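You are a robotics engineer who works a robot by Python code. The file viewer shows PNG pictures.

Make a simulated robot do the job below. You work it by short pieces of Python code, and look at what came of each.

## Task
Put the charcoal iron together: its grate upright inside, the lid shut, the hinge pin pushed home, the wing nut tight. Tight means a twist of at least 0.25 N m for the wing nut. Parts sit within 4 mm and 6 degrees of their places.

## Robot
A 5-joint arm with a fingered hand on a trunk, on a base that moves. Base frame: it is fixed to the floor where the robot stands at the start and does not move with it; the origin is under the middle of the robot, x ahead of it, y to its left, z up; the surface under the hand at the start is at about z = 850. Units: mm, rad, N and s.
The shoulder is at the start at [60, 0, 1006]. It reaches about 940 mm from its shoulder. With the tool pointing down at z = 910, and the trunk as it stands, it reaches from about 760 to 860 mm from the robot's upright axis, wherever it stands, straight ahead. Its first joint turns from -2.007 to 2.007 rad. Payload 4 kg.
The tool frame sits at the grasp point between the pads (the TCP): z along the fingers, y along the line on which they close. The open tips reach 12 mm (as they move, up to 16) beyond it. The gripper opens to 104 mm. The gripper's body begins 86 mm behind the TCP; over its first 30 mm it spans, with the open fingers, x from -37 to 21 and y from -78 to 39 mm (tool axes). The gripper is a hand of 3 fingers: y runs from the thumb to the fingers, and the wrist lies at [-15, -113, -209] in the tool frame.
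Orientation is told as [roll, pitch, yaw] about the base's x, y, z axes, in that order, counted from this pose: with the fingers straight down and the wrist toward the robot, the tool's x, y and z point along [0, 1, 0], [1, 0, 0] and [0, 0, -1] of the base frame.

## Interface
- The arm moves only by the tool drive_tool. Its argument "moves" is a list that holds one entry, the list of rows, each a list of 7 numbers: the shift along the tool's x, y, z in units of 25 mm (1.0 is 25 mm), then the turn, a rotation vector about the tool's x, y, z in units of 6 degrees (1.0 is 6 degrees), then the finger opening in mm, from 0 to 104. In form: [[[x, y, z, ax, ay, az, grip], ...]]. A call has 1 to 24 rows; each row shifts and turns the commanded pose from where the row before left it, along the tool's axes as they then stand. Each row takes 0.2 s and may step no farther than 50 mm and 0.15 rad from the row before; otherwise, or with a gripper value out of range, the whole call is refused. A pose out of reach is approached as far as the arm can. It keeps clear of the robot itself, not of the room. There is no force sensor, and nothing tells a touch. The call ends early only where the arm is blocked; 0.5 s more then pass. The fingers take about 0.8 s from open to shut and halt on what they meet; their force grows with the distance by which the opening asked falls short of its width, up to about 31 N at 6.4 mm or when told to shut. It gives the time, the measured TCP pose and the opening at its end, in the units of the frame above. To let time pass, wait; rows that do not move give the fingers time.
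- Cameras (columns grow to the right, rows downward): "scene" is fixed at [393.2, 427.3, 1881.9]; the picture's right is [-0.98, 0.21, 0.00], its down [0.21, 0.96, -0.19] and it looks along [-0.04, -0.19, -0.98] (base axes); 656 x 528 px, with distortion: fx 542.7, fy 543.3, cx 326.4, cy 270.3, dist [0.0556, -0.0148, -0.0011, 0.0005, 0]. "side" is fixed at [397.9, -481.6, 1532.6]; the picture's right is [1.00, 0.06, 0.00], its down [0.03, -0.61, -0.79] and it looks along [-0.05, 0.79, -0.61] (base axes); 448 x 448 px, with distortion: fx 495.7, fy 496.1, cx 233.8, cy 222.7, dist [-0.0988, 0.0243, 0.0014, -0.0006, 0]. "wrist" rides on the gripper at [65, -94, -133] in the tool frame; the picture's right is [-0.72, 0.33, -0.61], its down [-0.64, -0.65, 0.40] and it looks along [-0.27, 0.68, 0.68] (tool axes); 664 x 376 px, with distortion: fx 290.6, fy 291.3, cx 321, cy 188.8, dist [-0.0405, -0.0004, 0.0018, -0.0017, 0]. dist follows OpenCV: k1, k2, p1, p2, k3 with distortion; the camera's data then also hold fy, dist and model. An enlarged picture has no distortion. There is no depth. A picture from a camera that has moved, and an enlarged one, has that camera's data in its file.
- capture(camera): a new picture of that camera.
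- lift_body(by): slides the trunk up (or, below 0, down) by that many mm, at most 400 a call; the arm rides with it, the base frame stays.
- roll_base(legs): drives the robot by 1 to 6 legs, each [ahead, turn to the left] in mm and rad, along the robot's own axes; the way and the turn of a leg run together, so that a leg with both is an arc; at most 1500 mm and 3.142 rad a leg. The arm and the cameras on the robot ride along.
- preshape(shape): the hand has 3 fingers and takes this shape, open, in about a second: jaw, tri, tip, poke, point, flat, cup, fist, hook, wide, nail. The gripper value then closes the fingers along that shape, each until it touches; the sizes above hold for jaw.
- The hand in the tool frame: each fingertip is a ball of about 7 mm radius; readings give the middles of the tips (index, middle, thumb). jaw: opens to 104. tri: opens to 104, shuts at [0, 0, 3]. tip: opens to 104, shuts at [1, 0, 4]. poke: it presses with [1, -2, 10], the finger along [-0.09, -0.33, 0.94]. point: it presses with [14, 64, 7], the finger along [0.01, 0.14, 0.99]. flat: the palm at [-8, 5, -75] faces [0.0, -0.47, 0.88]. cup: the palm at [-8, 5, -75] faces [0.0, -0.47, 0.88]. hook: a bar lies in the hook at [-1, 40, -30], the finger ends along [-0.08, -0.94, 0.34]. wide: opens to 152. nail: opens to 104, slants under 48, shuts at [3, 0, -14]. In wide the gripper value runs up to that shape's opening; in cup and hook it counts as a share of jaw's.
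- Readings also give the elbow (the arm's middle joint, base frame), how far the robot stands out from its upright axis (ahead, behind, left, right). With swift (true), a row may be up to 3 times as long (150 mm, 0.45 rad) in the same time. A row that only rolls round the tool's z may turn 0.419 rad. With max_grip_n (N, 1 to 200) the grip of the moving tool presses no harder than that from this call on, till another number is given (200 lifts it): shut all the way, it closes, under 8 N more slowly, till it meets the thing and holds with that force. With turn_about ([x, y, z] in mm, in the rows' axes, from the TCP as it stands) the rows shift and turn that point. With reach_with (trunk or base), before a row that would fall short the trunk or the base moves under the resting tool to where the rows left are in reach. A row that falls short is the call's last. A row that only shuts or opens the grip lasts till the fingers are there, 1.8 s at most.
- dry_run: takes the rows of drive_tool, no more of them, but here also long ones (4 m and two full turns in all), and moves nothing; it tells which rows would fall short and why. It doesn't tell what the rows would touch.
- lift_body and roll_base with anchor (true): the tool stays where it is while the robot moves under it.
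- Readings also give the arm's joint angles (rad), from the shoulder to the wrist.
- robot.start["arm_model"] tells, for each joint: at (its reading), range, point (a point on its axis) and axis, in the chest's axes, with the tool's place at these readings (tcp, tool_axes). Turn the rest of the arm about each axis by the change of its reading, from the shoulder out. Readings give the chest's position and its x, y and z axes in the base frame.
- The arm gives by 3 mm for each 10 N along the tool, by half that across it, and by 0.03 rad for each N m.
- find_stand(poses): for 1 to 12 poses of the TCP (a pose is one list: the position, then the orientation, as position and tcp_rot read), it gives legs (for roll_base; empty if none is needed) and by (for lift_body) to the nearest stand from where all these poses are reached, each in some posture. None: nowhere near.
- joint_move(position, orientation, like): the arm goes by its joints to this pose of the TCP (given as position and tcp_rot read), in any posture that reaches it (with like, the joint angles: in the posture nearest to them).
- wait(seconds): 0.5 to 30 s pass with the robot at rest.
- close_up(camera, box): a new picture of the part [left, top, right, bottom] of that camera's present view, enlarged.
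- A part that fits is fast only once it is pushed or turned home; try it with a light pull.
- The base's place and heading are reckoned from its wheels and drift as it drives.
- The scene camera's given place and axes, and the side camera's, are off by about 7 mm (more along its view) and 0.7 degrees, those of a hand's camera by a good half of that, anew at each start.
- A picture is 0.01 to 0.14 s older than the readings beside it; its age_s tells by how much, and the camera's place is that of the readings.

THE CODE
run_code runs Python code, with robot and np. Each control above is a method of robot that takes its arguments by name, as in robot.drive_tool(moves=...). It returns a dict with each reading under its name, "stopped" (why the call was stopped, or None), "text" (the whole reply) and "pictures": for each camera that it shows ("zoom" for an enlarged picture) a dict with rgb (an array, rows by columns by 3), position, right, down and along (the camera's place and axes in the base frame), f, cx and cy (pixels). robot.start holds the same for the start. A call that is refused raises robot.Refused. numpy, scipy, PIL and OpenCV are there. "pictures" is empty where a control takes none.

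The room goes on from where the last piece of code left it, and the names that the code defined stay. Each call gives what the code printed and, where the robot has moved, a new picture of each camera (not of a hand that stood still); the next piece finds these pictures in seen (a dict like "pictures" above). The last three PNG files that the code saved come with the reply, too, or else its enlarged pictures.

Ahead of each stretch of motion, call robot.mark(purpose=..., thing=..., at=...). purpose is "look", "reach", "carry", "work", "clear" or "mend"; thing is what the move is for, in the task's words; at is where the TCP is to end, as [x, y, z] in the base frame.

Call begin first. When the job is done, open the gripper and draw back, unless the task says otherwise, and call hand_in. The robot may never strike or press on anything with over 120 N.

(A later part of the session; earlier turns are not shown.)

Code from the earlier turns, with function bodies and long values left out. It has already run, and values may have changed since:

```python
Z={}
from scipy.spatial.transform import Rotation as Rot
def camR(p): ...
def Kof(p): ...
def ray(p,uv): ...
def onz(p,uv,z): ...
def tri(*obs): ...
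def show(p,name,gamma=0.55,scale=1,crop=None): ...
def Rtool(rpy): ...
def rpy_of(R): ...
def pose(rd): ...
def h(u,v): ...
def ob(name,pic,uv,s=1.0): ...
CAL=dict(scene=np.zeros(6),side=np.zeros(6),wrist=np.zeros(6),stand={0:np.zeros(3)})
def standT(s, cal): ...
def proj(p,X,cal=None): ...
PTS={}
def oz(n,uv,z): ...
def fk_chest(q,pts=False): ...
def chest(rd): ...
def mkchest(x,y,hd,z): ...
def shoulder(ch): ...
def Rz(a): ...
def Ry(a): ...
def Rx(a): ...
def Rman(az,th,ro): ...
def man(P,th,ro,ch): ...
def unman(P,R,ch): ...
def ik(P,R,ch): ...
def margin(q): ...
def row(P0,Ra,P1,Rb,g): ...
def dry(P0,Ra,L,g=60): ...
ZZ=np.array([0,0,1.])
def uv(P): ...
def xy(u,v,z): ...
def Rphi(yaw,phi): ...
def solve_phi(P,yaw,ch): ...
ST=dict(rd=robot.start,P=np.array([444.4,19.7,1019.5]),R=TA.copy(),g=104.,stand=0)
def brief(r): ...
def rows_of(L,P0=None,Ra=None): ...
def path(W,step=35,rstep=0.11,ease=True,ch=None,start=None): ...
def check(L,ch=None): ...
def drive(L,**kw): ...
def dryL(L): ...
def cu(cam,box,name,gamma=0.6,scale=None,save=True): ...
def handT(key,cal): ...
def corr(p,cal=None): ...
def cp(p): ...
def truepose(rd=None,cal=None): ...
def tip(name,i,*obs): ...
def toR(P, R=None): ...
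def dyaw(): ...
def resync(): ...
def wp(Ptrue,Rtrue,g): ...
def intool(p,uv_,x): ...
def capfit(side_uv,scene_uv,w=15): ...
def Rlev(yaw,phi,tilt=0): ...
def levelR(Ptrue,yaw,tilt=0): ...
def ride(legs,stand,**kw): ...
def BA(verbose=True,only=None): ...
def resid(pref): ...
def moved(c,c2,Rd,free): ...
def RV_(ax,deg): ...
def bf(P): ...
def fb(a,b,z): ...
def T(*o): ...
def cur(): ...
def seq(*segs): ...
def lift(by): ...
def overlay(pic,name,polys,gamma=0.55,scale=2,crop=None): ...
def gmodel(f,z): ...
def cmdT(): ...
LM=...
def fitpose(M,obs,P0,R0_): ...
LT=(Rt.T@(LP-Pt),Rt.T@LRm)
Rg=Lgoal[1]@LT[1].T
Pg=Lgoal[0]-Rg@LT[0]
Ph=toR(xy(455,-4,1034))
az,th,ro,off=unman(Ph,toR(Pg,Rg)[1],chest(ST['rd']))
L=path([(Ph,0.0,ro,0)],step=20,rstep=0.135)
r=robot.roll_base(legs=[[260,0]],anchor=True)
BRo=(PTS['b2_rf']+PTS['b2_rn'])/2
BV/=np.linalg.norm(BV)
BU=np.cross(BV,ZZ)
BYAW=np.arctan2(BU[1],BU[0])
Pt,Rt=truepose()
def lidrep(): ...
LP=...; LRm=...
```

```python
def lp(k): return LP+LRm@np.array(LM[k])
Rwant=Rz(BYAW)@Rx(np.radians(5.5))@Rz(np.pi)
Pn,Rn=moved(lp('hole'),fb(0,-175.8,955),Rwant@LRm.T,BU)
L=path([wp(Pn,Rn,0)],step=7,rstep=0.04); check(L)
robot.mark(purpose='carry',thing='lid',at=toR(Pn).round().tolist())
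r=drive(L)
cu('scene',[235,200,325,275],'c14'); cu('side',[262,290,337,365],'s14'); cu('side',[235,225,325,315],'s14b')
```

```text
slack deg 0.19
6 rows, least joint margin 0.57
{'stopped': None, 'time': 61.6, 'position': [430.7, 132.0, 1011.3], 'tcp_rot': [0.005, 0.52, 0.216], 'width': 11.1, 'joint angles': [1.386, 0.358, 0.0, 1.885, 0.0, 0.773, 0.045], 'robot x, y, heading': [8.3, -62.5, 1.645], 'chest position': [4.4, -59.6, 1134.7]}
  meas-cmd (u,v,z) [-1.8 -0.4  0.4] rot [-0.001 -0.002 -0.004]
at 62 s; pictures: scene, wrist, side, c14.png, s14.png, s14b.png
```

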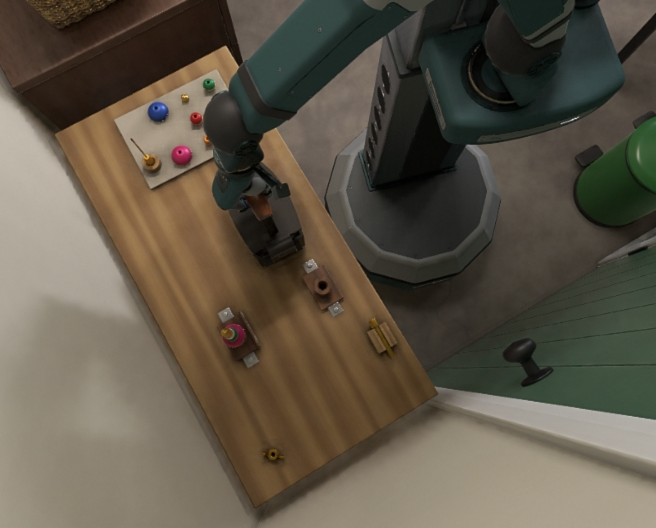

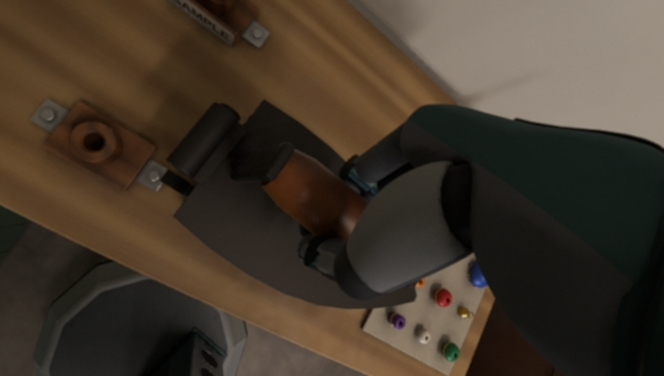

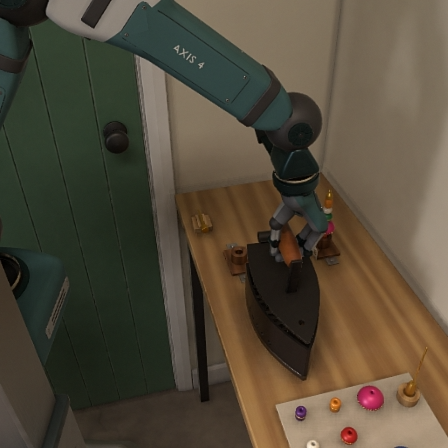

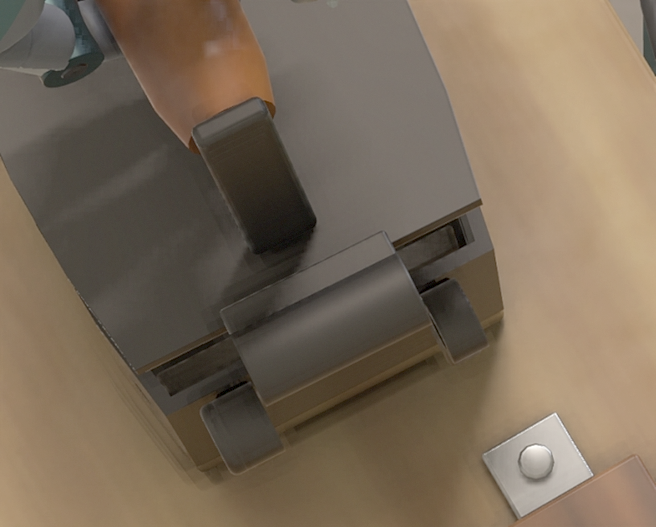

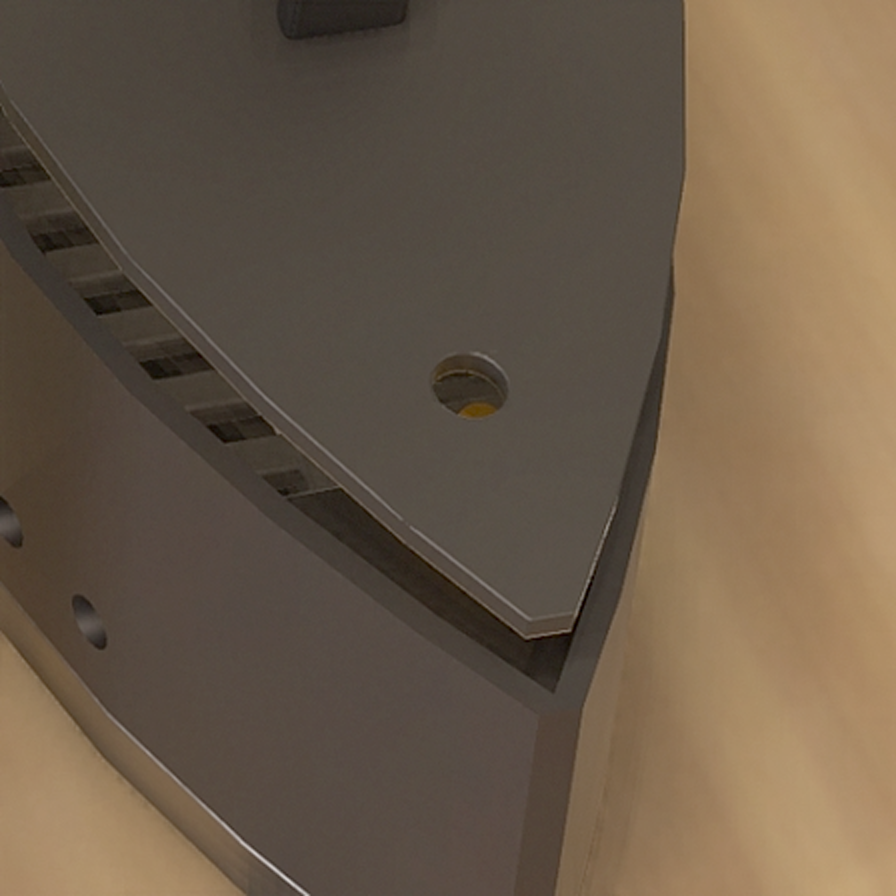

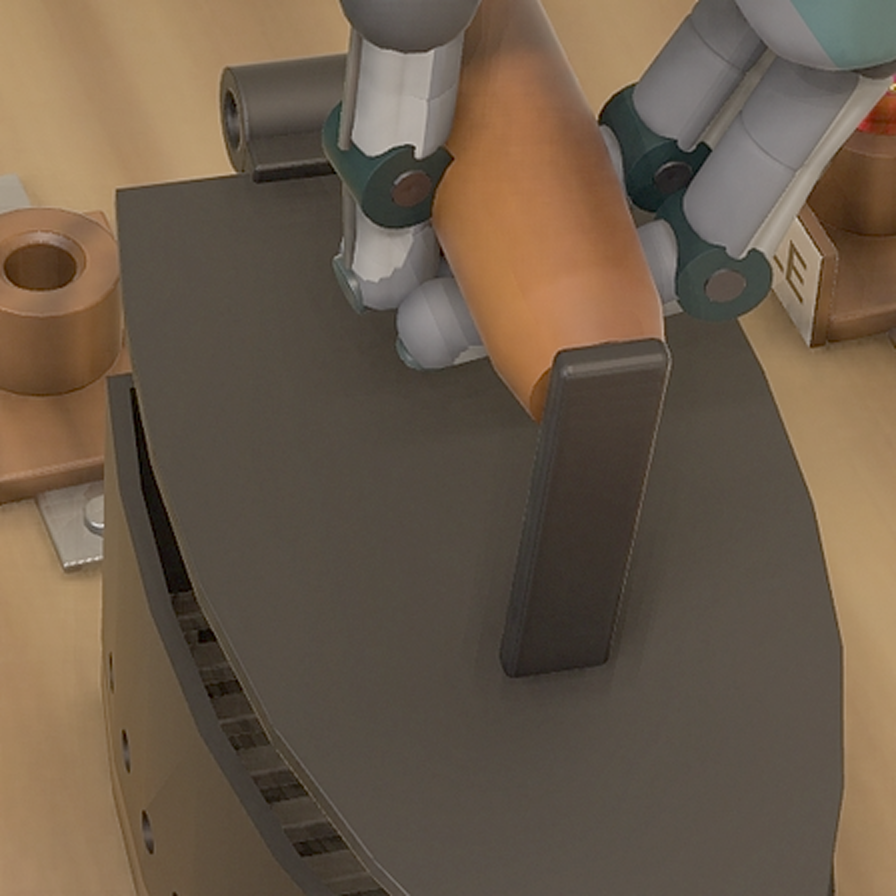

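```python
LP,LRm=fitpose(LM,[('rf','s14b',h(116,189)),('hole','s14',h(470,385)),('nose','s14',h(550,616),1.5),('post_f','s14b',h(611,352),2),('bore_f','s14b',h(232,117),1.5),('rn','c14',(136,370)),('rf','c14',(481,199)),('post_r','c14',(229,116),2)],fb(0,0,972),Rwant)
lidrep()
print('body corners now',bf(oz('c14',(167,415),928.8)),bf(oz('c14',(494,249),928.8)),bf(oz('s14b',h(107,377),928.8)),bf(oz('s14',h(561,710),928.8)),bf(oz('snose',h(601,501),928.8)))
print('lid knuckle ends',[bf(oz('c14',p_,980)) for p_ in [(265,405),(430,322),(222,312),(385,232)]])
print(proj(Z['s14'],PTS['stud2'])*2+.5)
```

```text
res [ 0.6  0.6 -0.7 -0.8  0.8  0.6  0.2  1.  -0.  -1.2 -0.  -0.4  0.3 -0.1  0.1  0.7]
lid [  0.6  -1.3 973.7] [ 6.7   0.67 -0.81]
{'rn': [47.7, -2.0, 973.1], 'rf': [-46.5, -0.7, 974.2], 'hole': [-2.1, -175.4, 953.2], 'nose': [-2.7, -210.9, 949.0], 'post_r': [1.1, -25.1, 1047.4], 'post_f': [-0.4, -124.7, 1035.7], 'bore_n': [23.6, 11.7, 976.6], 'bore_f': [-22.0, 12.4, 977.1]}
body corners now [ 47.    0.7 928.8] [-46.9   0.8 928.8] [-47.3  -0.1 928.8] [   0.8 -210.3  928.8] [   0.7 -210.8  928.8]
lid knuckle ends [array([ 23.7,  22.2, 980. ]), array([-20.9,  22.5, 980. ]), array([ 22.6,  -3.3, 980. ]), array([-21.5,  -2.7, 980. ])]
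[[479.223 424.062]]
at 62 s; pictures: none, as the robot has not moved
```

```python
Rwant=Rz(BYAW)@Rx(np.radians(6.7))@Rz(np.pi)
Pa,Ra=moved(lp('hole'),fb(0.2,-175.9,950.5),Rwant@LRm.T,BU)
Pb=Pa+[0,0,-13]
L=seq(([wp(Pa,Ra,0)],dict(step=3,rstep=0.02,ease=False)),([wp(Pb,Ra,0)],dict(step=3,ease=False))); check(L)
robot.mark(purpose='carry',thing='lid',at=toR(Pb).round().tolist())
r=drive(L)
cu('scene',[235,200,325,275],'c15'); cu('side',[262,290,337,365],'s15'); cu('side',[235,225,325,315],'s15b')
```

```text
slack deg -0.12
7 rows, least joint margin 0.57
{'stopped': None, 'time': 63.4, 'position': [432.6, 132.6, 995.6], 'tcp_rot': [0.006, 0.515, 0.231], 'width': 11.4, 'joint angles': [1.384, 0.38, 0.0, 1.899, 0.0, 0.731, 0.031], 'robot x, y, heading': [8.3, -62.5, 1.645], 'chest position': [4.2, -59.6, 1134.7]}
  meas-cmd (u,v,z) [-0.   0.2  0.8] rot [ 0.     0.005 -0.004]
at 63 s; pictures: scene, wrist, side, c15.png, s15.png, s15b.png
```

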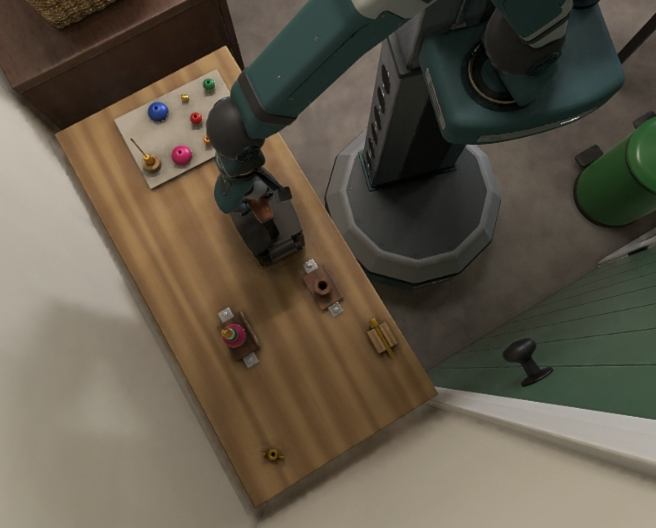

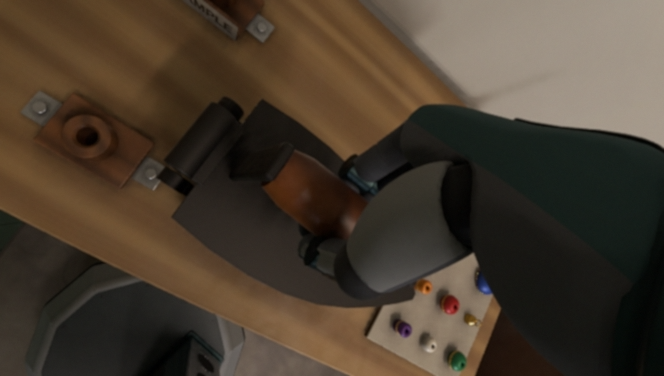

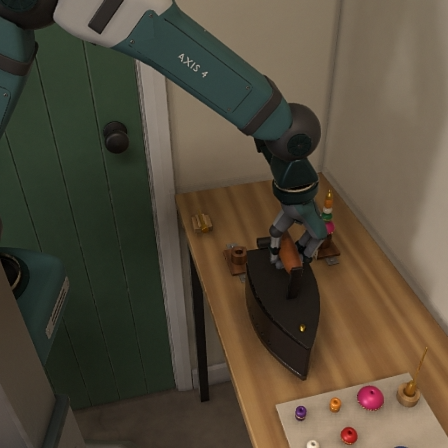

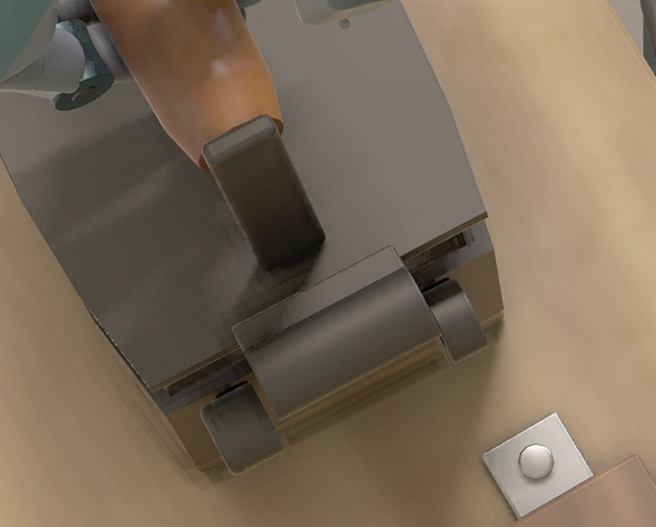

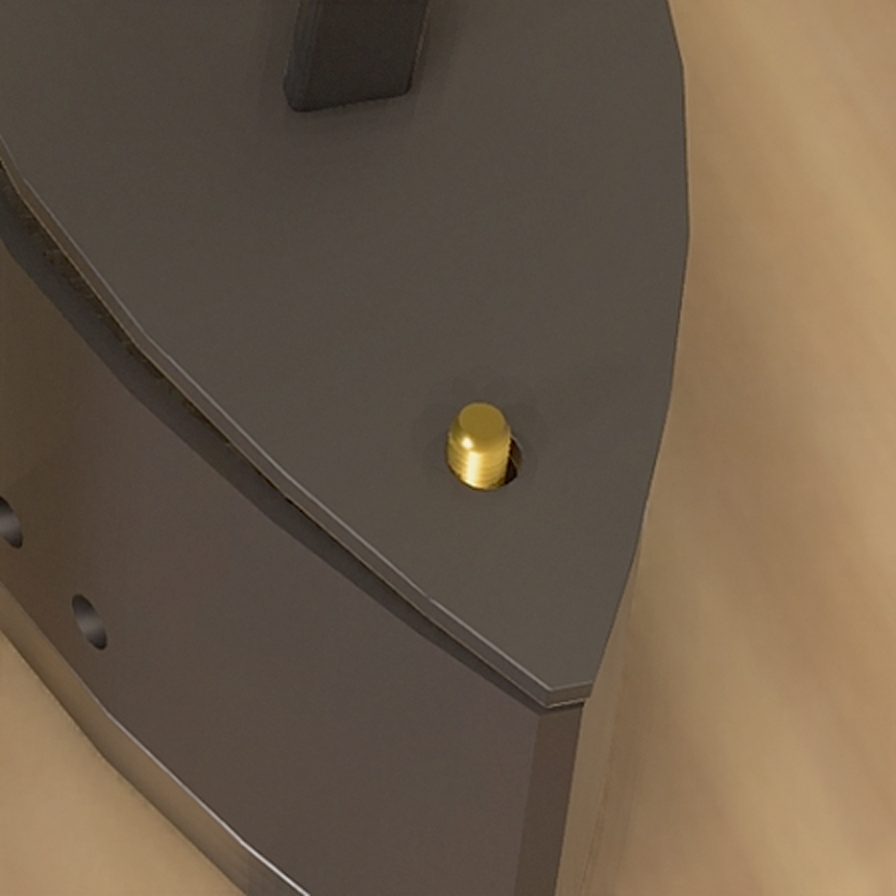

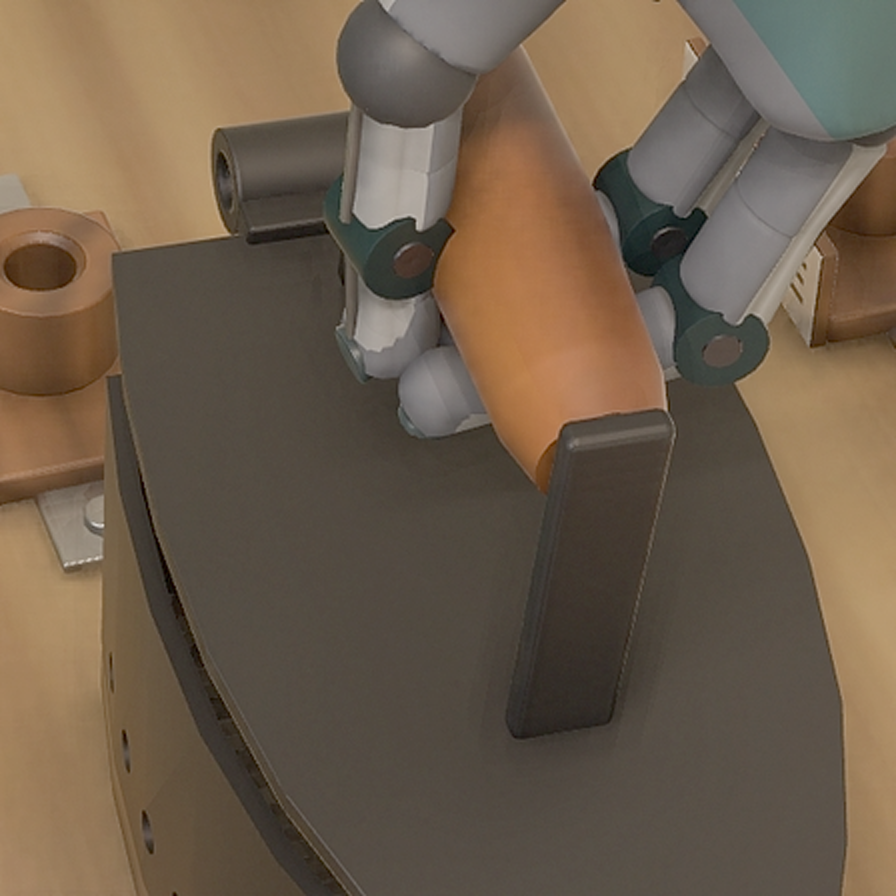

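```python
LP,LRm=fitpose(LM,[('rf','s15b',h(112,255)),('hole','s15',h(483,456)),('nose','s15',h(571,688),1.5),('post_f','s15b',h(617,425),2),('bore_f','s15b',h(223,179),1.5),('rn','c15',(148,387)),('rf','c15',(486,211)),('post_r','c15',(238,134),2)],LP+[0,0,-15],LRm)
lidrep()
hp=np.array([0,66.5,60.]); H0=LP+LRm@hp
def lidat(pitch):
    R=Rz(BYAW)@Rx(np.radians(pitch))@Rz(np.pi); P=fb(0.2,-175.8,0)-R@np.array([0,175.3,-1.5]); P[2]=928.8-(R@np.array([0,211,-3.]))[2]; return P,R
for pit in (7,5,3,0):
    P,R=lidat(pit); print(pit,bf(P),bf(P+R@hp),bf(P+R@np.array([0,-13.7,1.6])))
print(bf(H0))
P,R=lidat(3.2); Pc,Rc=cmdT()
e=np.degrees(Rot.from_matrix(Rz(-BYAW)@LRm@Rz(np.pi)).as_euler('xyz'))
Pa,Ra=moved(H0,P+R@hp,RV_(ZZ,-e[2]*0.8)@RV_(BV,-e[1]*0.8),BU)
L=path([wp(Pa,Ra,0)],step=3,ease=False); check(L)
robot.mark(purpose='carry',thing='lid',at=toR(Pa).round().tolist())
r=drive(L)
cu('scene',[235,200,325,275],'c16'); cu('side',[262,290,337,365],'s16'); cu('side',[235,225,325,315],'s16b')
```

```text
res [ 0.5  0.5 -0.3 -0.5  0.2  0.1 -0.2  0.8  0.4 -0.9  1.1 -0.4 -0.7  0.  -0.   0.3]
lid [ -0.   -0.9 959. ] [7.11 0.41 0.55]
{'rn': [47.1, -0.4, 958.7], 'rf': [-47.1, -1.3, 959.4], 'hole': [1.5, -174.8, 937.3], 'nose': [1.8, -210.3, 932.9], 'post_r': [0.7, -25.2, 1032.6], 'post_f': [1.6, -124.7, 1020.2], 'bore_n': [22.7, 12.7, 962.1], 'bore_f': [-22.9, 12.3, 962.5]}
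7 [  0.2  -2.  957.5] [   0.2  -75.3 1008.9] [  0.2  11.4 960.7]
5 [  0.2  -1.3 950.2] [   0.2  -72.8 1004.2] [  0.2  12.2 953. ]
3 [  0.2  -0.8 942.8] [  0.2 -70.4 999.3] [  0.2  12.8 945.2]
0 [  0.2  -0.5 931.8] [  0.2 -67.  991.8] [  0.2  13.2 933.4]
[   1.1  -74.3 1010.3]
slack deg 0.11
4 rows, least joint margin 0.57
{'stopped': None, 'time': 64.6, 'position': [432.2, 135.0, 986.2], 'tcp_rot': [0.006, 0.504, 0.228], 'width': 9.2, 'joint angles': [1.381, 0.393, 0.0, 1.915, 0.0, 0.691, 0.04], 'robot x, y, heading': [8.3, -62.5, 1.645], 'chest position': [3.8, -59.6, 1134.8]}
  meas-cmd (u,v,z) [ 1.1 -1.2  2. ] rot [-0.001 -0.     0.001]
at 65 s; pictures: scene, wrist, side, c16.png, s16.png, s16b.png
```

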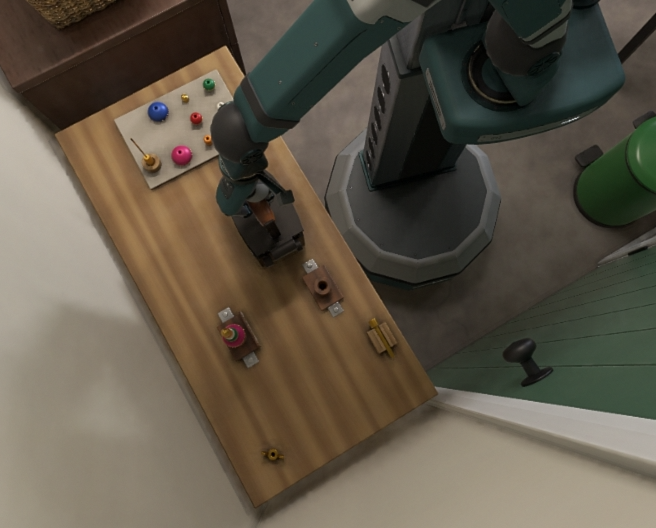

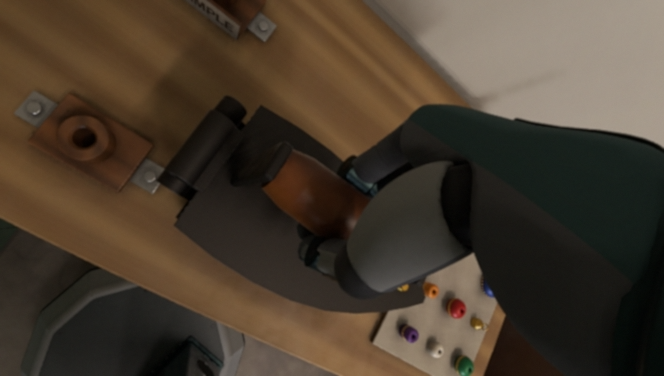

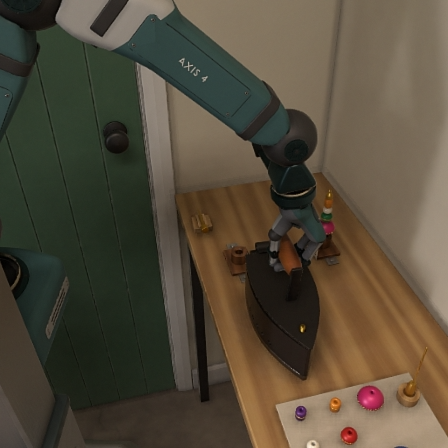

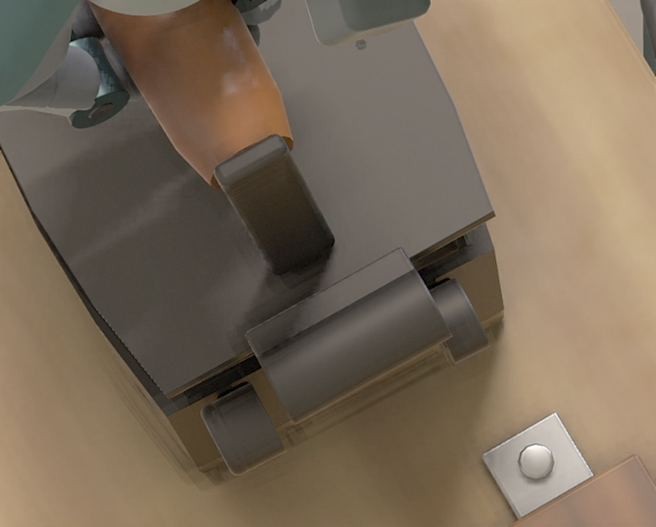

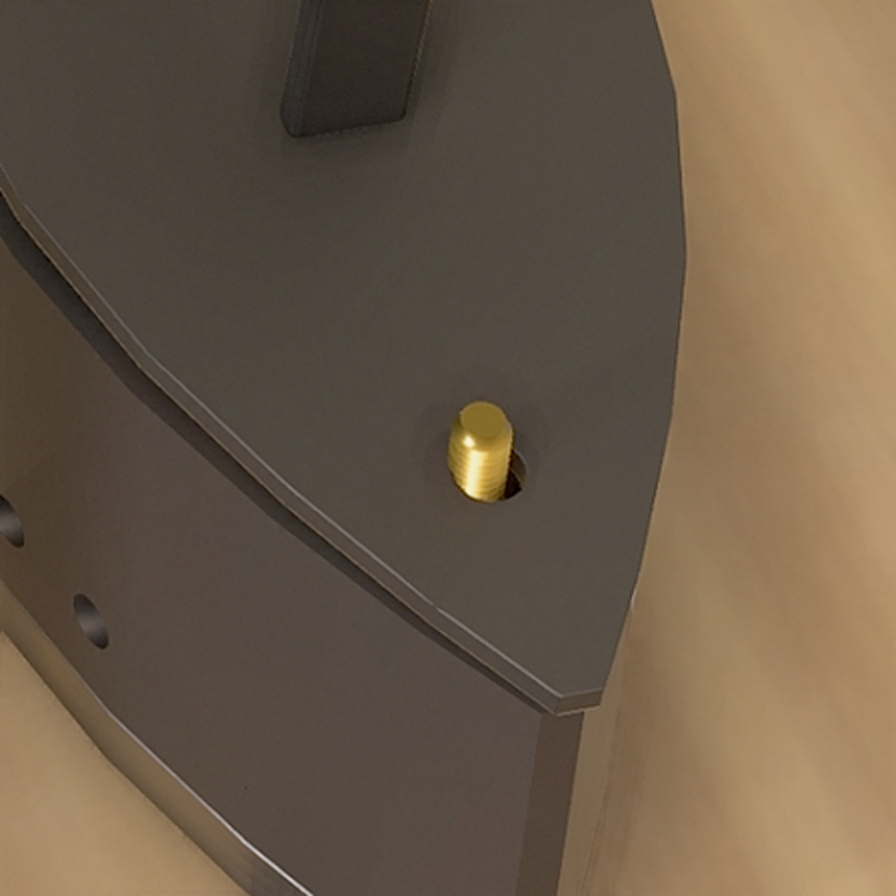

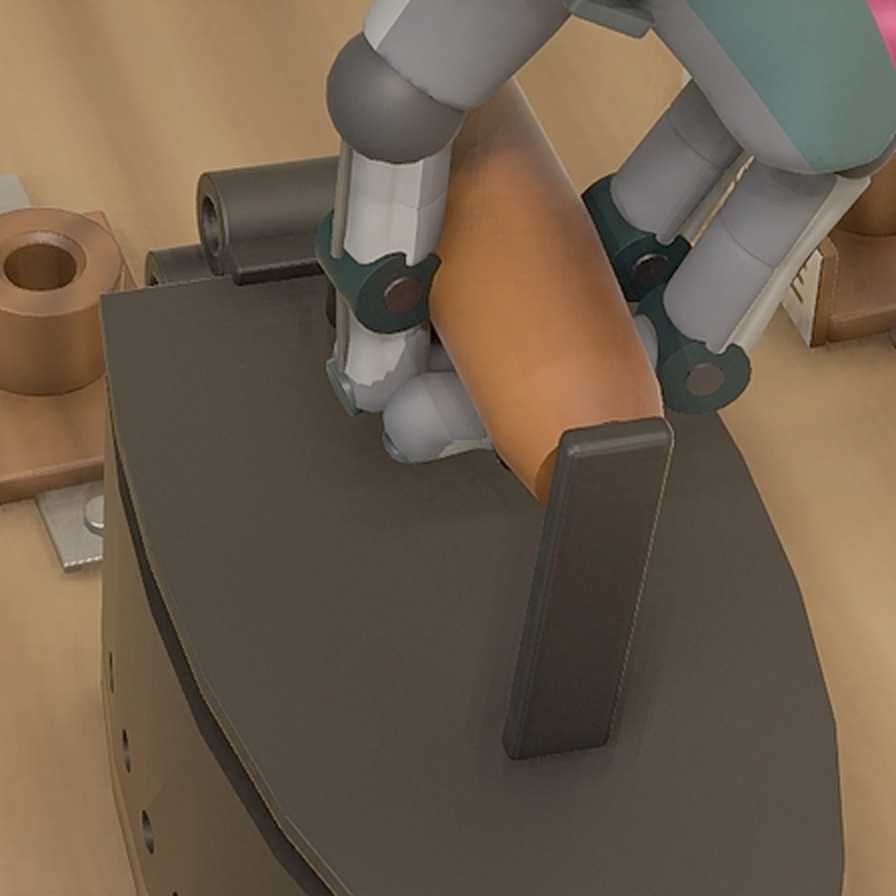

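```python
LP,LRm=fitpose(LM,[('rf','s16b',h(100,295)),('hole','s16',h(487,467)),('nose','s16',h(580,694),1.5),('post_f','s16b',h(615,432),2),('bore_f','s16b',h(209,222),1.5),('rn','c16',(165,394)),('rf','c16',(494,210)),('post_r','c16',(250,155),2)],LP+[0,0,-8],LRm)
lidrep(); print(bf(LP+LRm@hp))
print('body kn',[bf(oz('c16',p_,936)) for p_ in [(248,382),(284,449),(456,279),(488,345),(200,412),(234,474)]])
```

```text
res [-0.1  0.4 -0.2  0.1  0.6 -0.3  0.4  0.3 -0.1 -0.9  0.4 -1.1 -0.1  0.9 -0.2  0.2]
lid [ -2.6  -1.1 949.7] [4.51 1.86 1.62]
{'rn': [44.4, 0.2, 948.2], 'rf': [-49.7, -2.5, 951.2], 'hole': [1.9, -175.8, 935.9], 'nose': [2.8, -211.4, 933.1], 'post_r': [0.4, -22.0, 1024.3], 'post_f': [2.9, -121.9, 1016.4], 'bore_n': [19.9, 13.0, 951.6], 'bore_f': [-25.7, 11.8, 953.1]}
[   1.1  -72.1 1004.3]
body kn [array([ 24.8,   4.4, 936. ]), array([ 24.6,  24.1, 936. ]), array([-34.1,   5. , 936. ]), array([-33.5,  24.2, 936. ]), array([ 39.1,   5.6, 936. ]), array([ 38.7,  23.9, 936. ])]
at 65 s; pictures: none, as the robot has not moved
```

```python
H0=LP+LRm@hp
Pa,Ra=moved(H0,fb(0.9,-71.8,1004.3),RV_(ZZ,-2.3)@RV_(BV,-1.5),BU)
L=path([wp(Pa,Ra,0)],step=3,rstep=0.02,ease=False); check(L)
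robot.mark(purpose='carry',thing='lid',at=toR(Pa).round().tolist())
r=drive(L)
cu('scene',[235,200,325,275],'c17'); cu('side',[262,290,337,365],'s17'); cu('side',[235,225,325,315],'s17b')
```

```text
slack deg 0.32
3 rows, least joint margin 0.58
{'stopped': None, 'time': 65.7, 'position': [431.0, 136.6, 984.2], 'tcp_rot': [0.015, 0.481, 0.194], 'width': 6.5, 'joint angles': [1.377, 0.38, 0.0, 1.941, 0.0, 0.653, 0.08], 'robot x, y, heading': [8.3, -62.5, 1.645], 'chest position': [4.0, -59.6, 1136.4]}
  meas-cmd (u,v,z) [-0.1 -0.3  0.3] rot [-0.001  0.002  0.003]
at 66 s; pictures: scene, wrist, side, c17.png, s17.png, s17b.png
```

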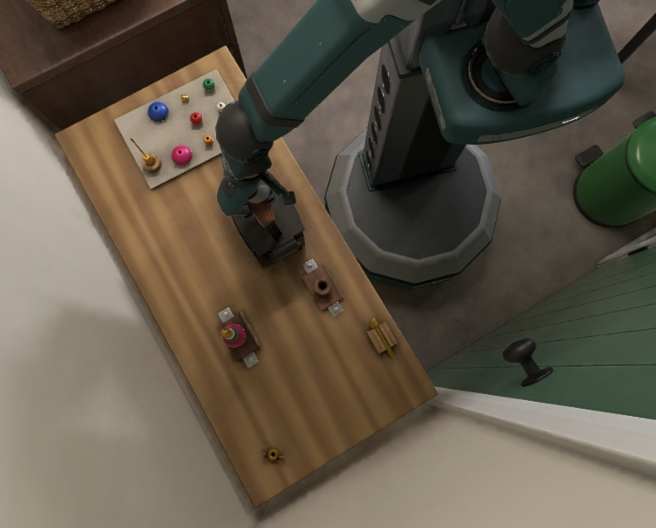

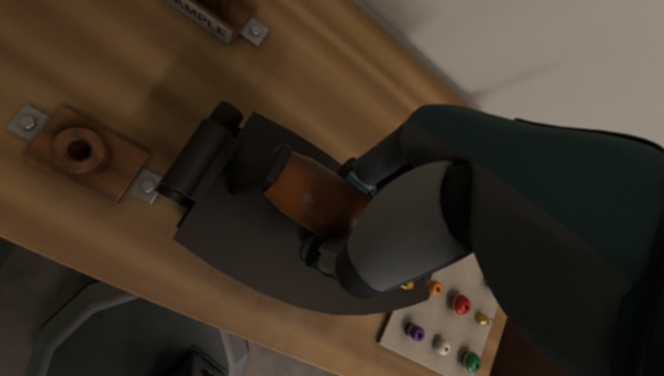

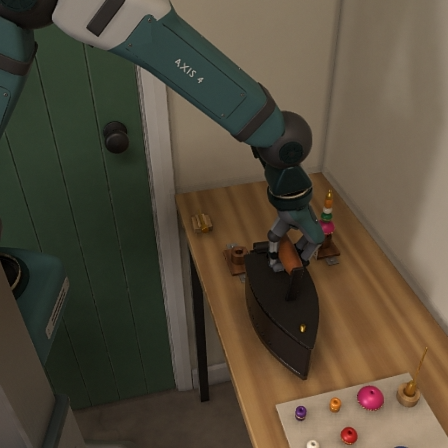

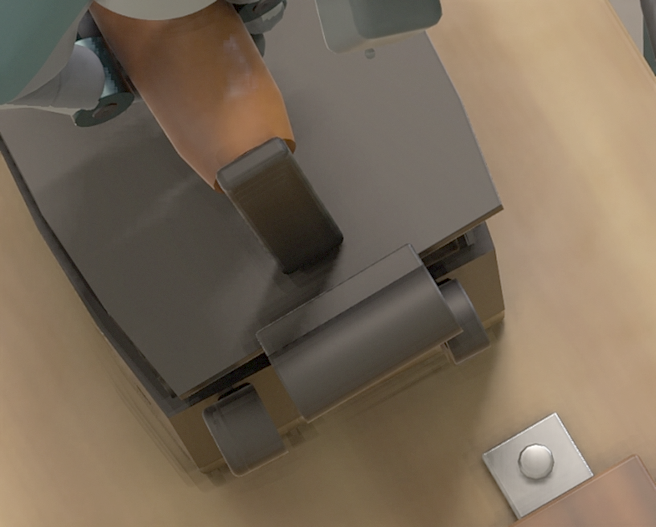

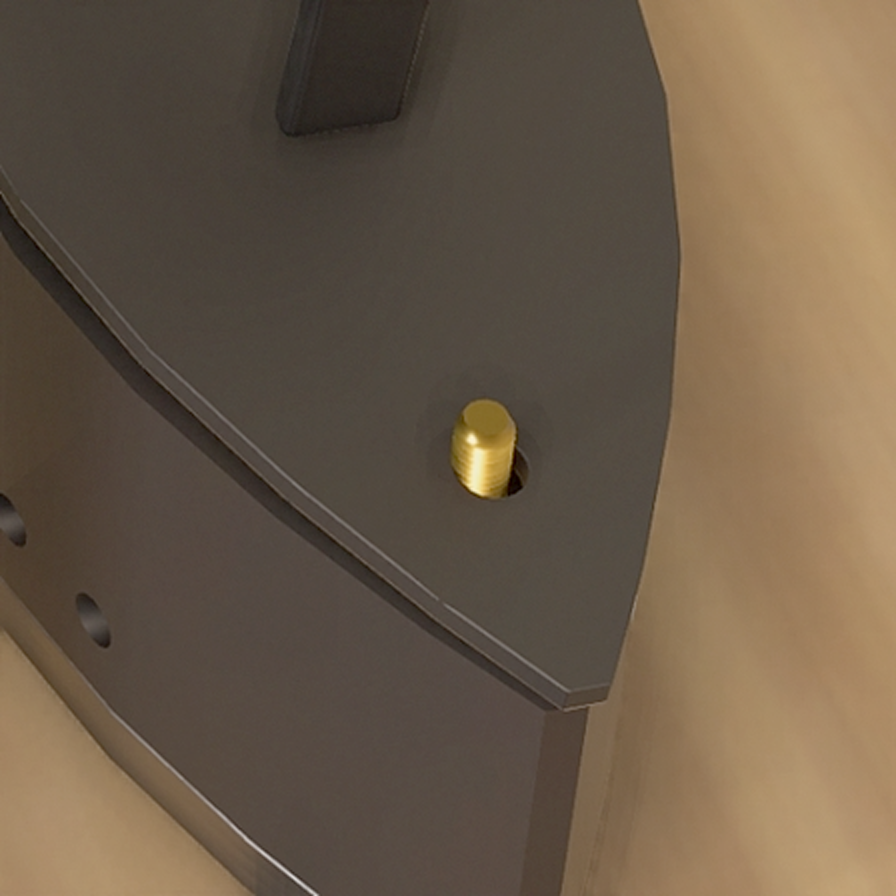

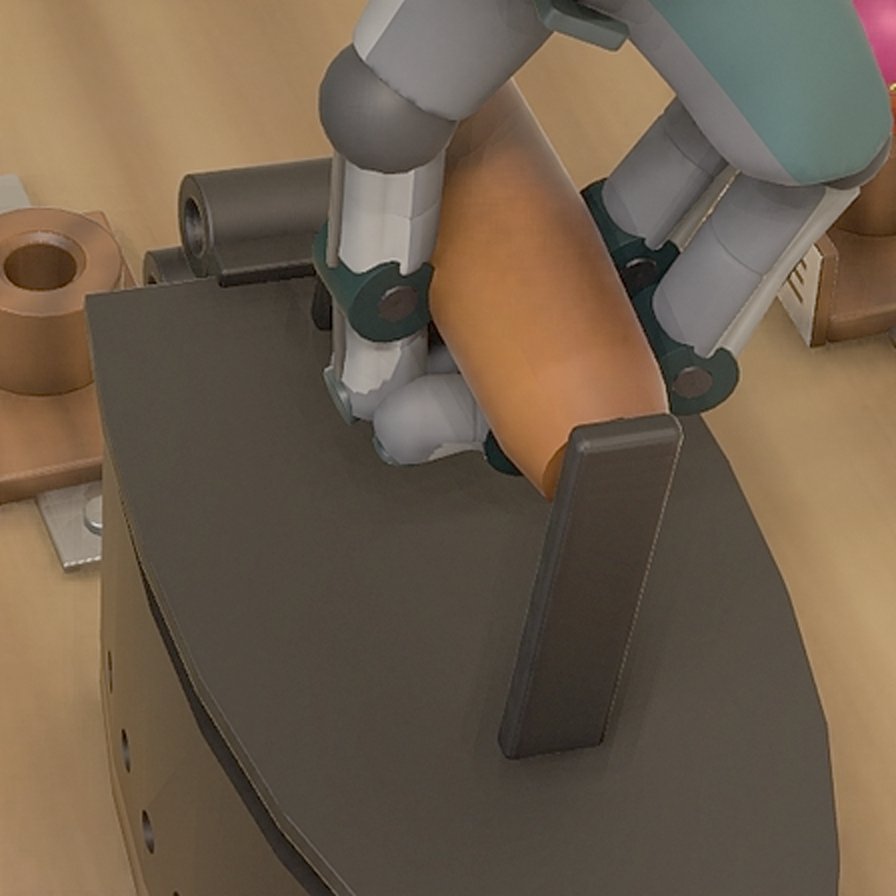

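```python
print(ST['rd']['fingertips'])
LP,LRm=fitpose(LM,[('rf','s17b',h(85,296)),('hole','s17',h(490,464)),('nose','s17',h(587,690),1.5),('post_f','s17b',h(624,428),2),('bore_f','s17b',h(191,226),1.5),('rn','c17',(180,397)),('rf','c17',(502,204)),('post_r','c17',(252,158),2)],LP,LRm)
lidrep(); print(bf(LP+LRm@hp))
print('body kn',[bf(oz('c17',p_,936)) for p_ in [(250,383),(287,450),(458,279),(490,345),(202,413),(236,475)]])
print('stud',bf(oz('s17',h(484,419),945)))
cu('wrist',[130,70,300,260],'w17')
```

```text
[[6.0, 2.9, 0.9], [-10.0, 0.8, -0.2], [-0.4, -4.2, 0.0]]
res [ 0.4  0.3 -0.3  0.3  1.  -0.4  0.4  0.7  0.6 -1.6  0.1 -1.3  0.8  0.5  0.2  0.9]
lid [ -5.4  -0.4 948.9] [4.48 3.53 2.91]
{'rn': [41.5, 2.0, 946.0], 'rf': [-52.4, -2.8, 951.8], 'hole': [2.6, -175.0, 935.2], 'nose': [4.2, -210.5, 932.5], 'post_r': [0.2, -21.0, 1023.4], 'post_f': [4.8, -120.9, 1015.5], 'bore_n': [16.8, 14.3, 950.2], 'bore_f': [-28.7, 12.0, 953.0]}
[   1.5  -71.1 1003.4]
body kn [array([ 24.5,   4.9, 936. ]), array([ 24. ,  24.6, 936. ]), array([-34.6,   5.2, 936. ]), array([-34. ,  24.4, 936. ]), array([ 38.8,   6.1, 936. ]), array([ 38.3,  24.5, 936. ])]
stud [   0.9 -175.1  945. ]
at 66 s; pictures: w17.png
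```

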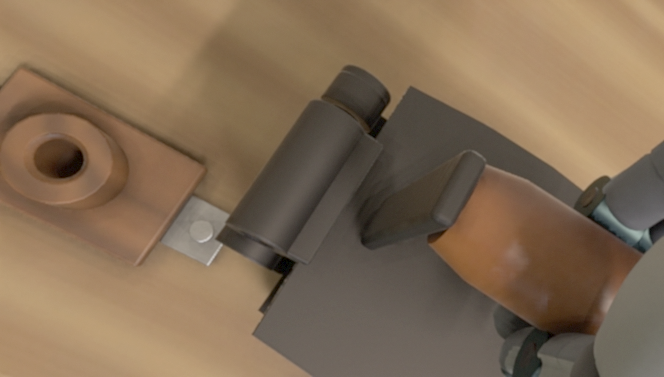

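```python
BRo=(fb(-0.4,0.4,928.8)); BV=BRo-fb(0.9,-175.1,928.8); BV/=np.linalg.norm(BV); BU=np.cross(BV,ZZ); BYAW=np.arctan2(BU[1],BU[0]); BR=BRo.copy(); print(np.degrees(BYAW)); lidrep()
H0=LP+LRm@hp; P,R=lidat(5.5); print(bf(H0),bf(P+R@hp))
e=np.degrees(Rot.from_matrix(Rz(-BYAW)@LRm@Rz(np.pi)).as_euler('xyz'))
Pc,Rc=cmdT(); P1=Pc+(P+R@hp-H0)*[0,0,1]+BV*((P+R@hp-H0)@BV)+[0,0,0.5]
Pa,Ra=moved(H0,P+R@hp+0.6*BU+[0,0,0.5],RV_(ZZ,-e[2])@RV_(BV,-e[1]),BU)
L=seq(([wp(P1,Rc,0)],dict(step=2,ease=False)),([wp(Pa,Ra,0)],dict(step=3,rstep=0.025,ease=False))); check(L)
robot.mark(purpose='mend',thing='lid',at=toR(Pa).round().tolist())
r=drive(L,max_grip_n=14); print(r['fingertips'])
cu('scene',[235,200,325,275],'c18'); cu('side',[262,290,337,365],'s18'); cu('side',[235,225,325,315],'s18b')
```

```text
16.19972625136152
lid [ -5.   -0.7 948.9] [4.48 3.53 2.49]
{'rn': [41.9, 1.3, 946.0], 'rf': [-52.0, -2.8, 951.8], 'hole': [1.7, -175.4, 935.2], 'nose': [3.1, -210.9, 932.5], 'post_r': [0.5, -21.4, 1023.4], 'post_f': [4.3, -121.3, 1015.5], 'bore_n': [17.3, 13.8, 950.2], 'bore_f': [-28.2, 11.8, 953.0]}
[   1.4  -71.5 1003.4] [   0.2  -73.4 1005.4]
slack deg 0.34
6 rows, least joint margin 0.57
{'stopped': None, 'time': 67.2, 'position': [433.1, 135.2, 985.9], 'tcp_rot': [0.026, 0.425, 0.157], 'width': 5.7, 'joint angles': [1.384, 0.346, 0.0, 1.99, 0.0, 0.583, 0.119], 'robot x, y, heading': [8.3, -62.5, 1.645], 'chest position': [4.0, -59.4, 1136.4]}
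  meas-cmd (u,v,z) [ 0.7 -1.1  0.4] rot [-0.005  0.006  0.004]
[[6.1, 4.8, 2.1], [-10.9, 2.4, 1.2], [-1.5, -7.4, 1.2]]
at 67 s; pictures: scene, wrist, side, c18.png, s18.png, s18b.png
```

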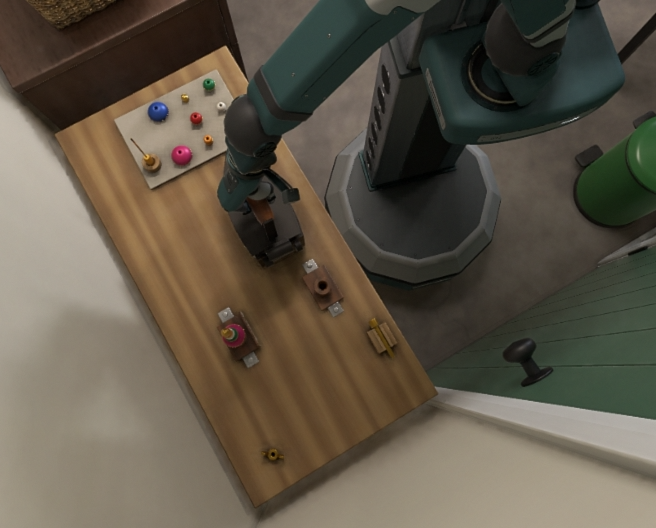

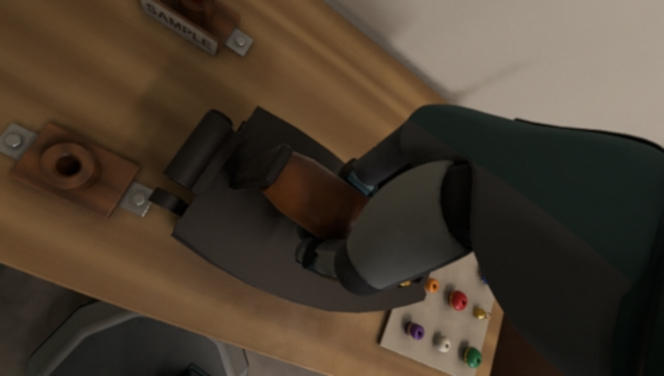

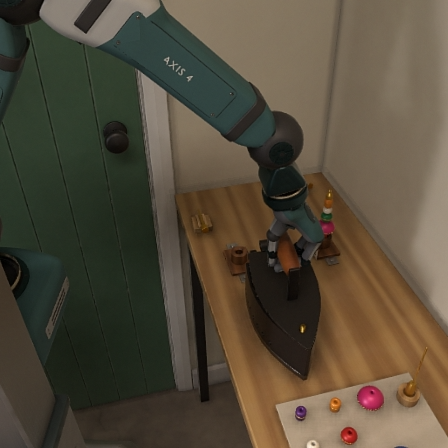

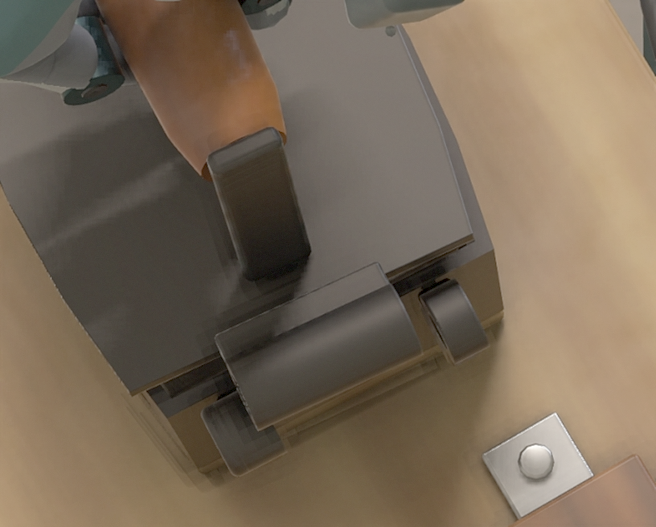

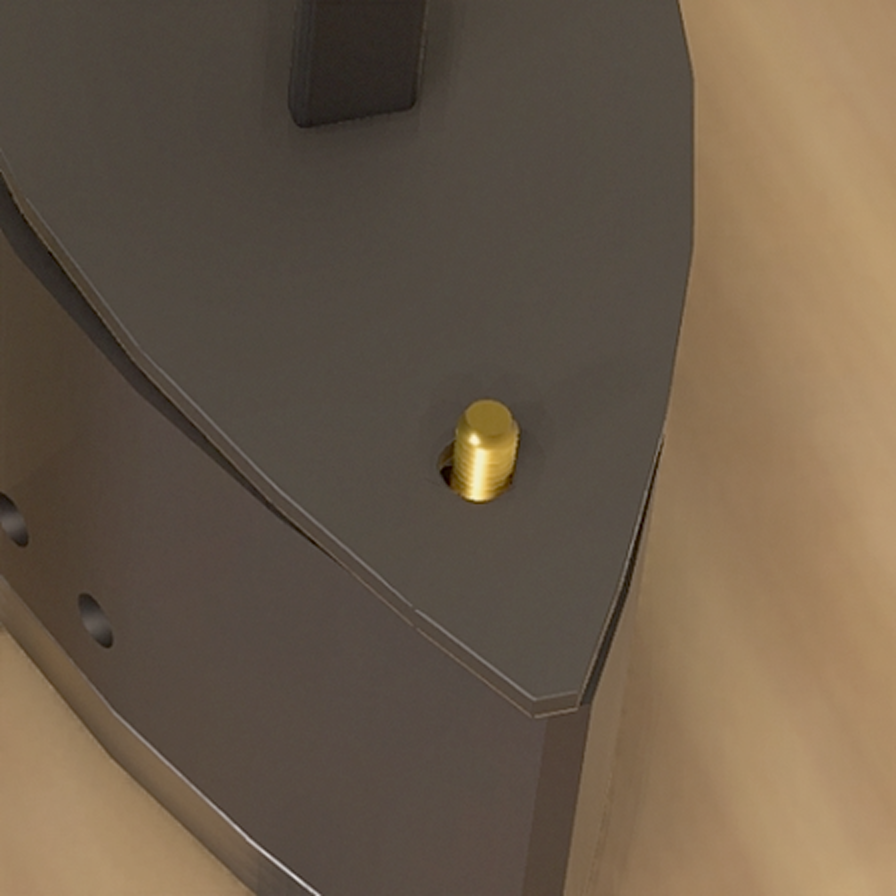

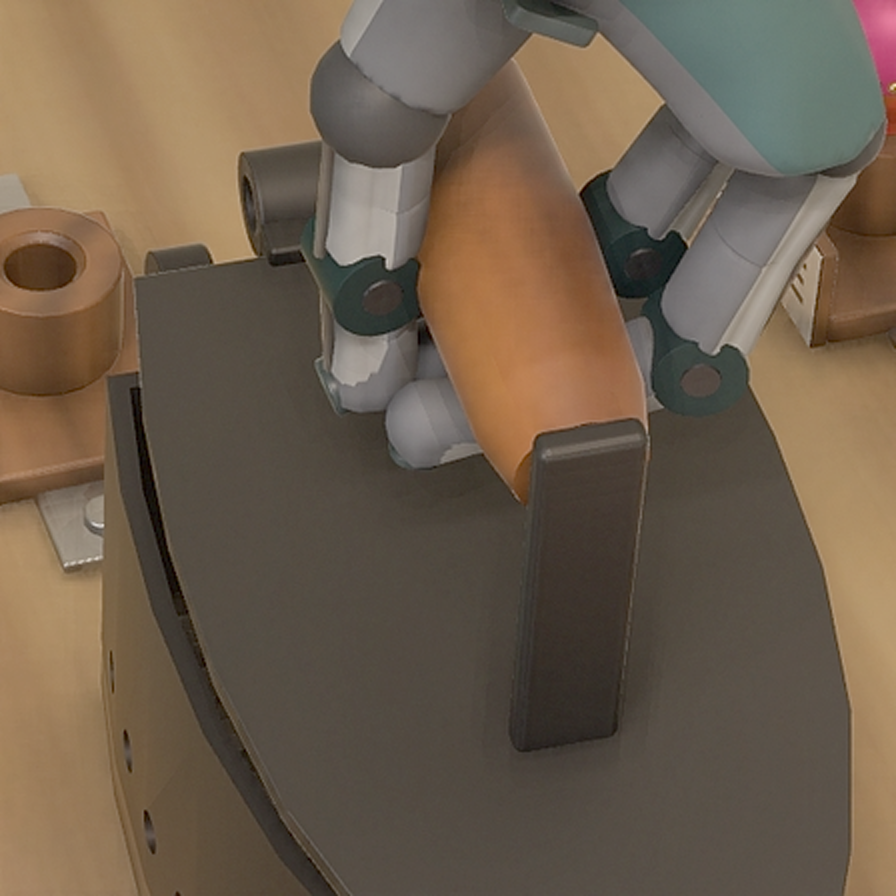

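```python
LP,LRm=fitpose(LM,[('rf','s18b',h(135,278)),('hole','s18',h(476,467)),('nose','s18',h(557,697),1.5),('post_f','s18b',h(590,435),2),('bore_f','s18b',h(250,203),1.5),('rn','c18',(131,393)),('rf','c18',(472,235)),('post_r','c18',(244,148),2)],LP,LRm)
lidrep(); print(bf(LP+LRm@hp)); print('stud',bf(oz('s18',h(487,419),945)))
Pt,Rt=truepose(); print('handle in tool',Rt.T@(LP+LRm@np.array([0,66.5,65])-Pt),Rt.T@LRm[:,1])
```

```text
res [ 0.5  0.9 -0.  -0.4 -0.   0.1  0.5  0.7 -0.3 -1.2 -0.4 -0.4  1.   0.1 -0.1  0.4]
lid [  5.3  -1.2 953.1] [ 5.73 -2.55 -2.07]
{'rn': [52.3, -2.9, 955.2], 'rf': [-41.8, 0.5, 951.0], 'hole': [-0.2, -175.5, 935.6], 'nose': [-1.4, -211.0, 932.1], 'post_r': [1.2, -23.6, 1027.2], 'post_f': [-2.0, -123.3, 1017.2], 'bore_n': [28.4, 11.5, 957.1], 'bore_f': [-17.1, 13.1, 955.1]}
[   0.3  -73.2 1006.1]
stud [   0.4 -175.6  945. ]
handle in tool [ -1.616   1.001 -28.18 ] [-0.988  0.156  0.013]
at 67 s; pictures: none, as the robot has not moved
```

```python
H0=LP+LRm@hp
Pa,Ra=moved(H0,fb(0.2,-73.0,1005.6),RV_(ZZ,1.8)@RV_(BV,2.2),BU)
L=path([wp(Pa,Ra,0)],step=3,rstep=0.02,ease=False); check(L)
robot.mark(purpose='carry',thing='lid',at=toR(Pa).round().tolist())
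r=drive(L); print(r['fingertips'])
cu('scene',[235,200,325,275],'c19'); cu('side',[262,290,337,365],'s19'); cu('side',[235,225,325,315],'s19b')
```

```text
slack deg -0.22
3 rows, least joint margin 0.57
{'stopped': None, 'time': 68.1, 'position': [430.1, 134.5, 986.1], 'tcp_rot': [0.02, 0.456, 0.177], 'width': 5.5, 'joint angles': [1.382, 0.358, 0.0, 1.97, 0.0, 0.621, 0.094], 'robot x, y, heading': [8.3, -62.5, 1.645], 'chest position': [4.2, -59.3, 1136.4]}
  meas-cmd (u,v,z) [-1.3 -0.6  0.7] rot [ 0.001  0.    -0.004]
[[6.2, 5.7, 2.2], [-10.3, 3.6, 0.9], [-0.2, -7.2, 1.4]]
at 68 s; pictures: scene, wrist, side, c19.png, s19.png, s19b.png
```

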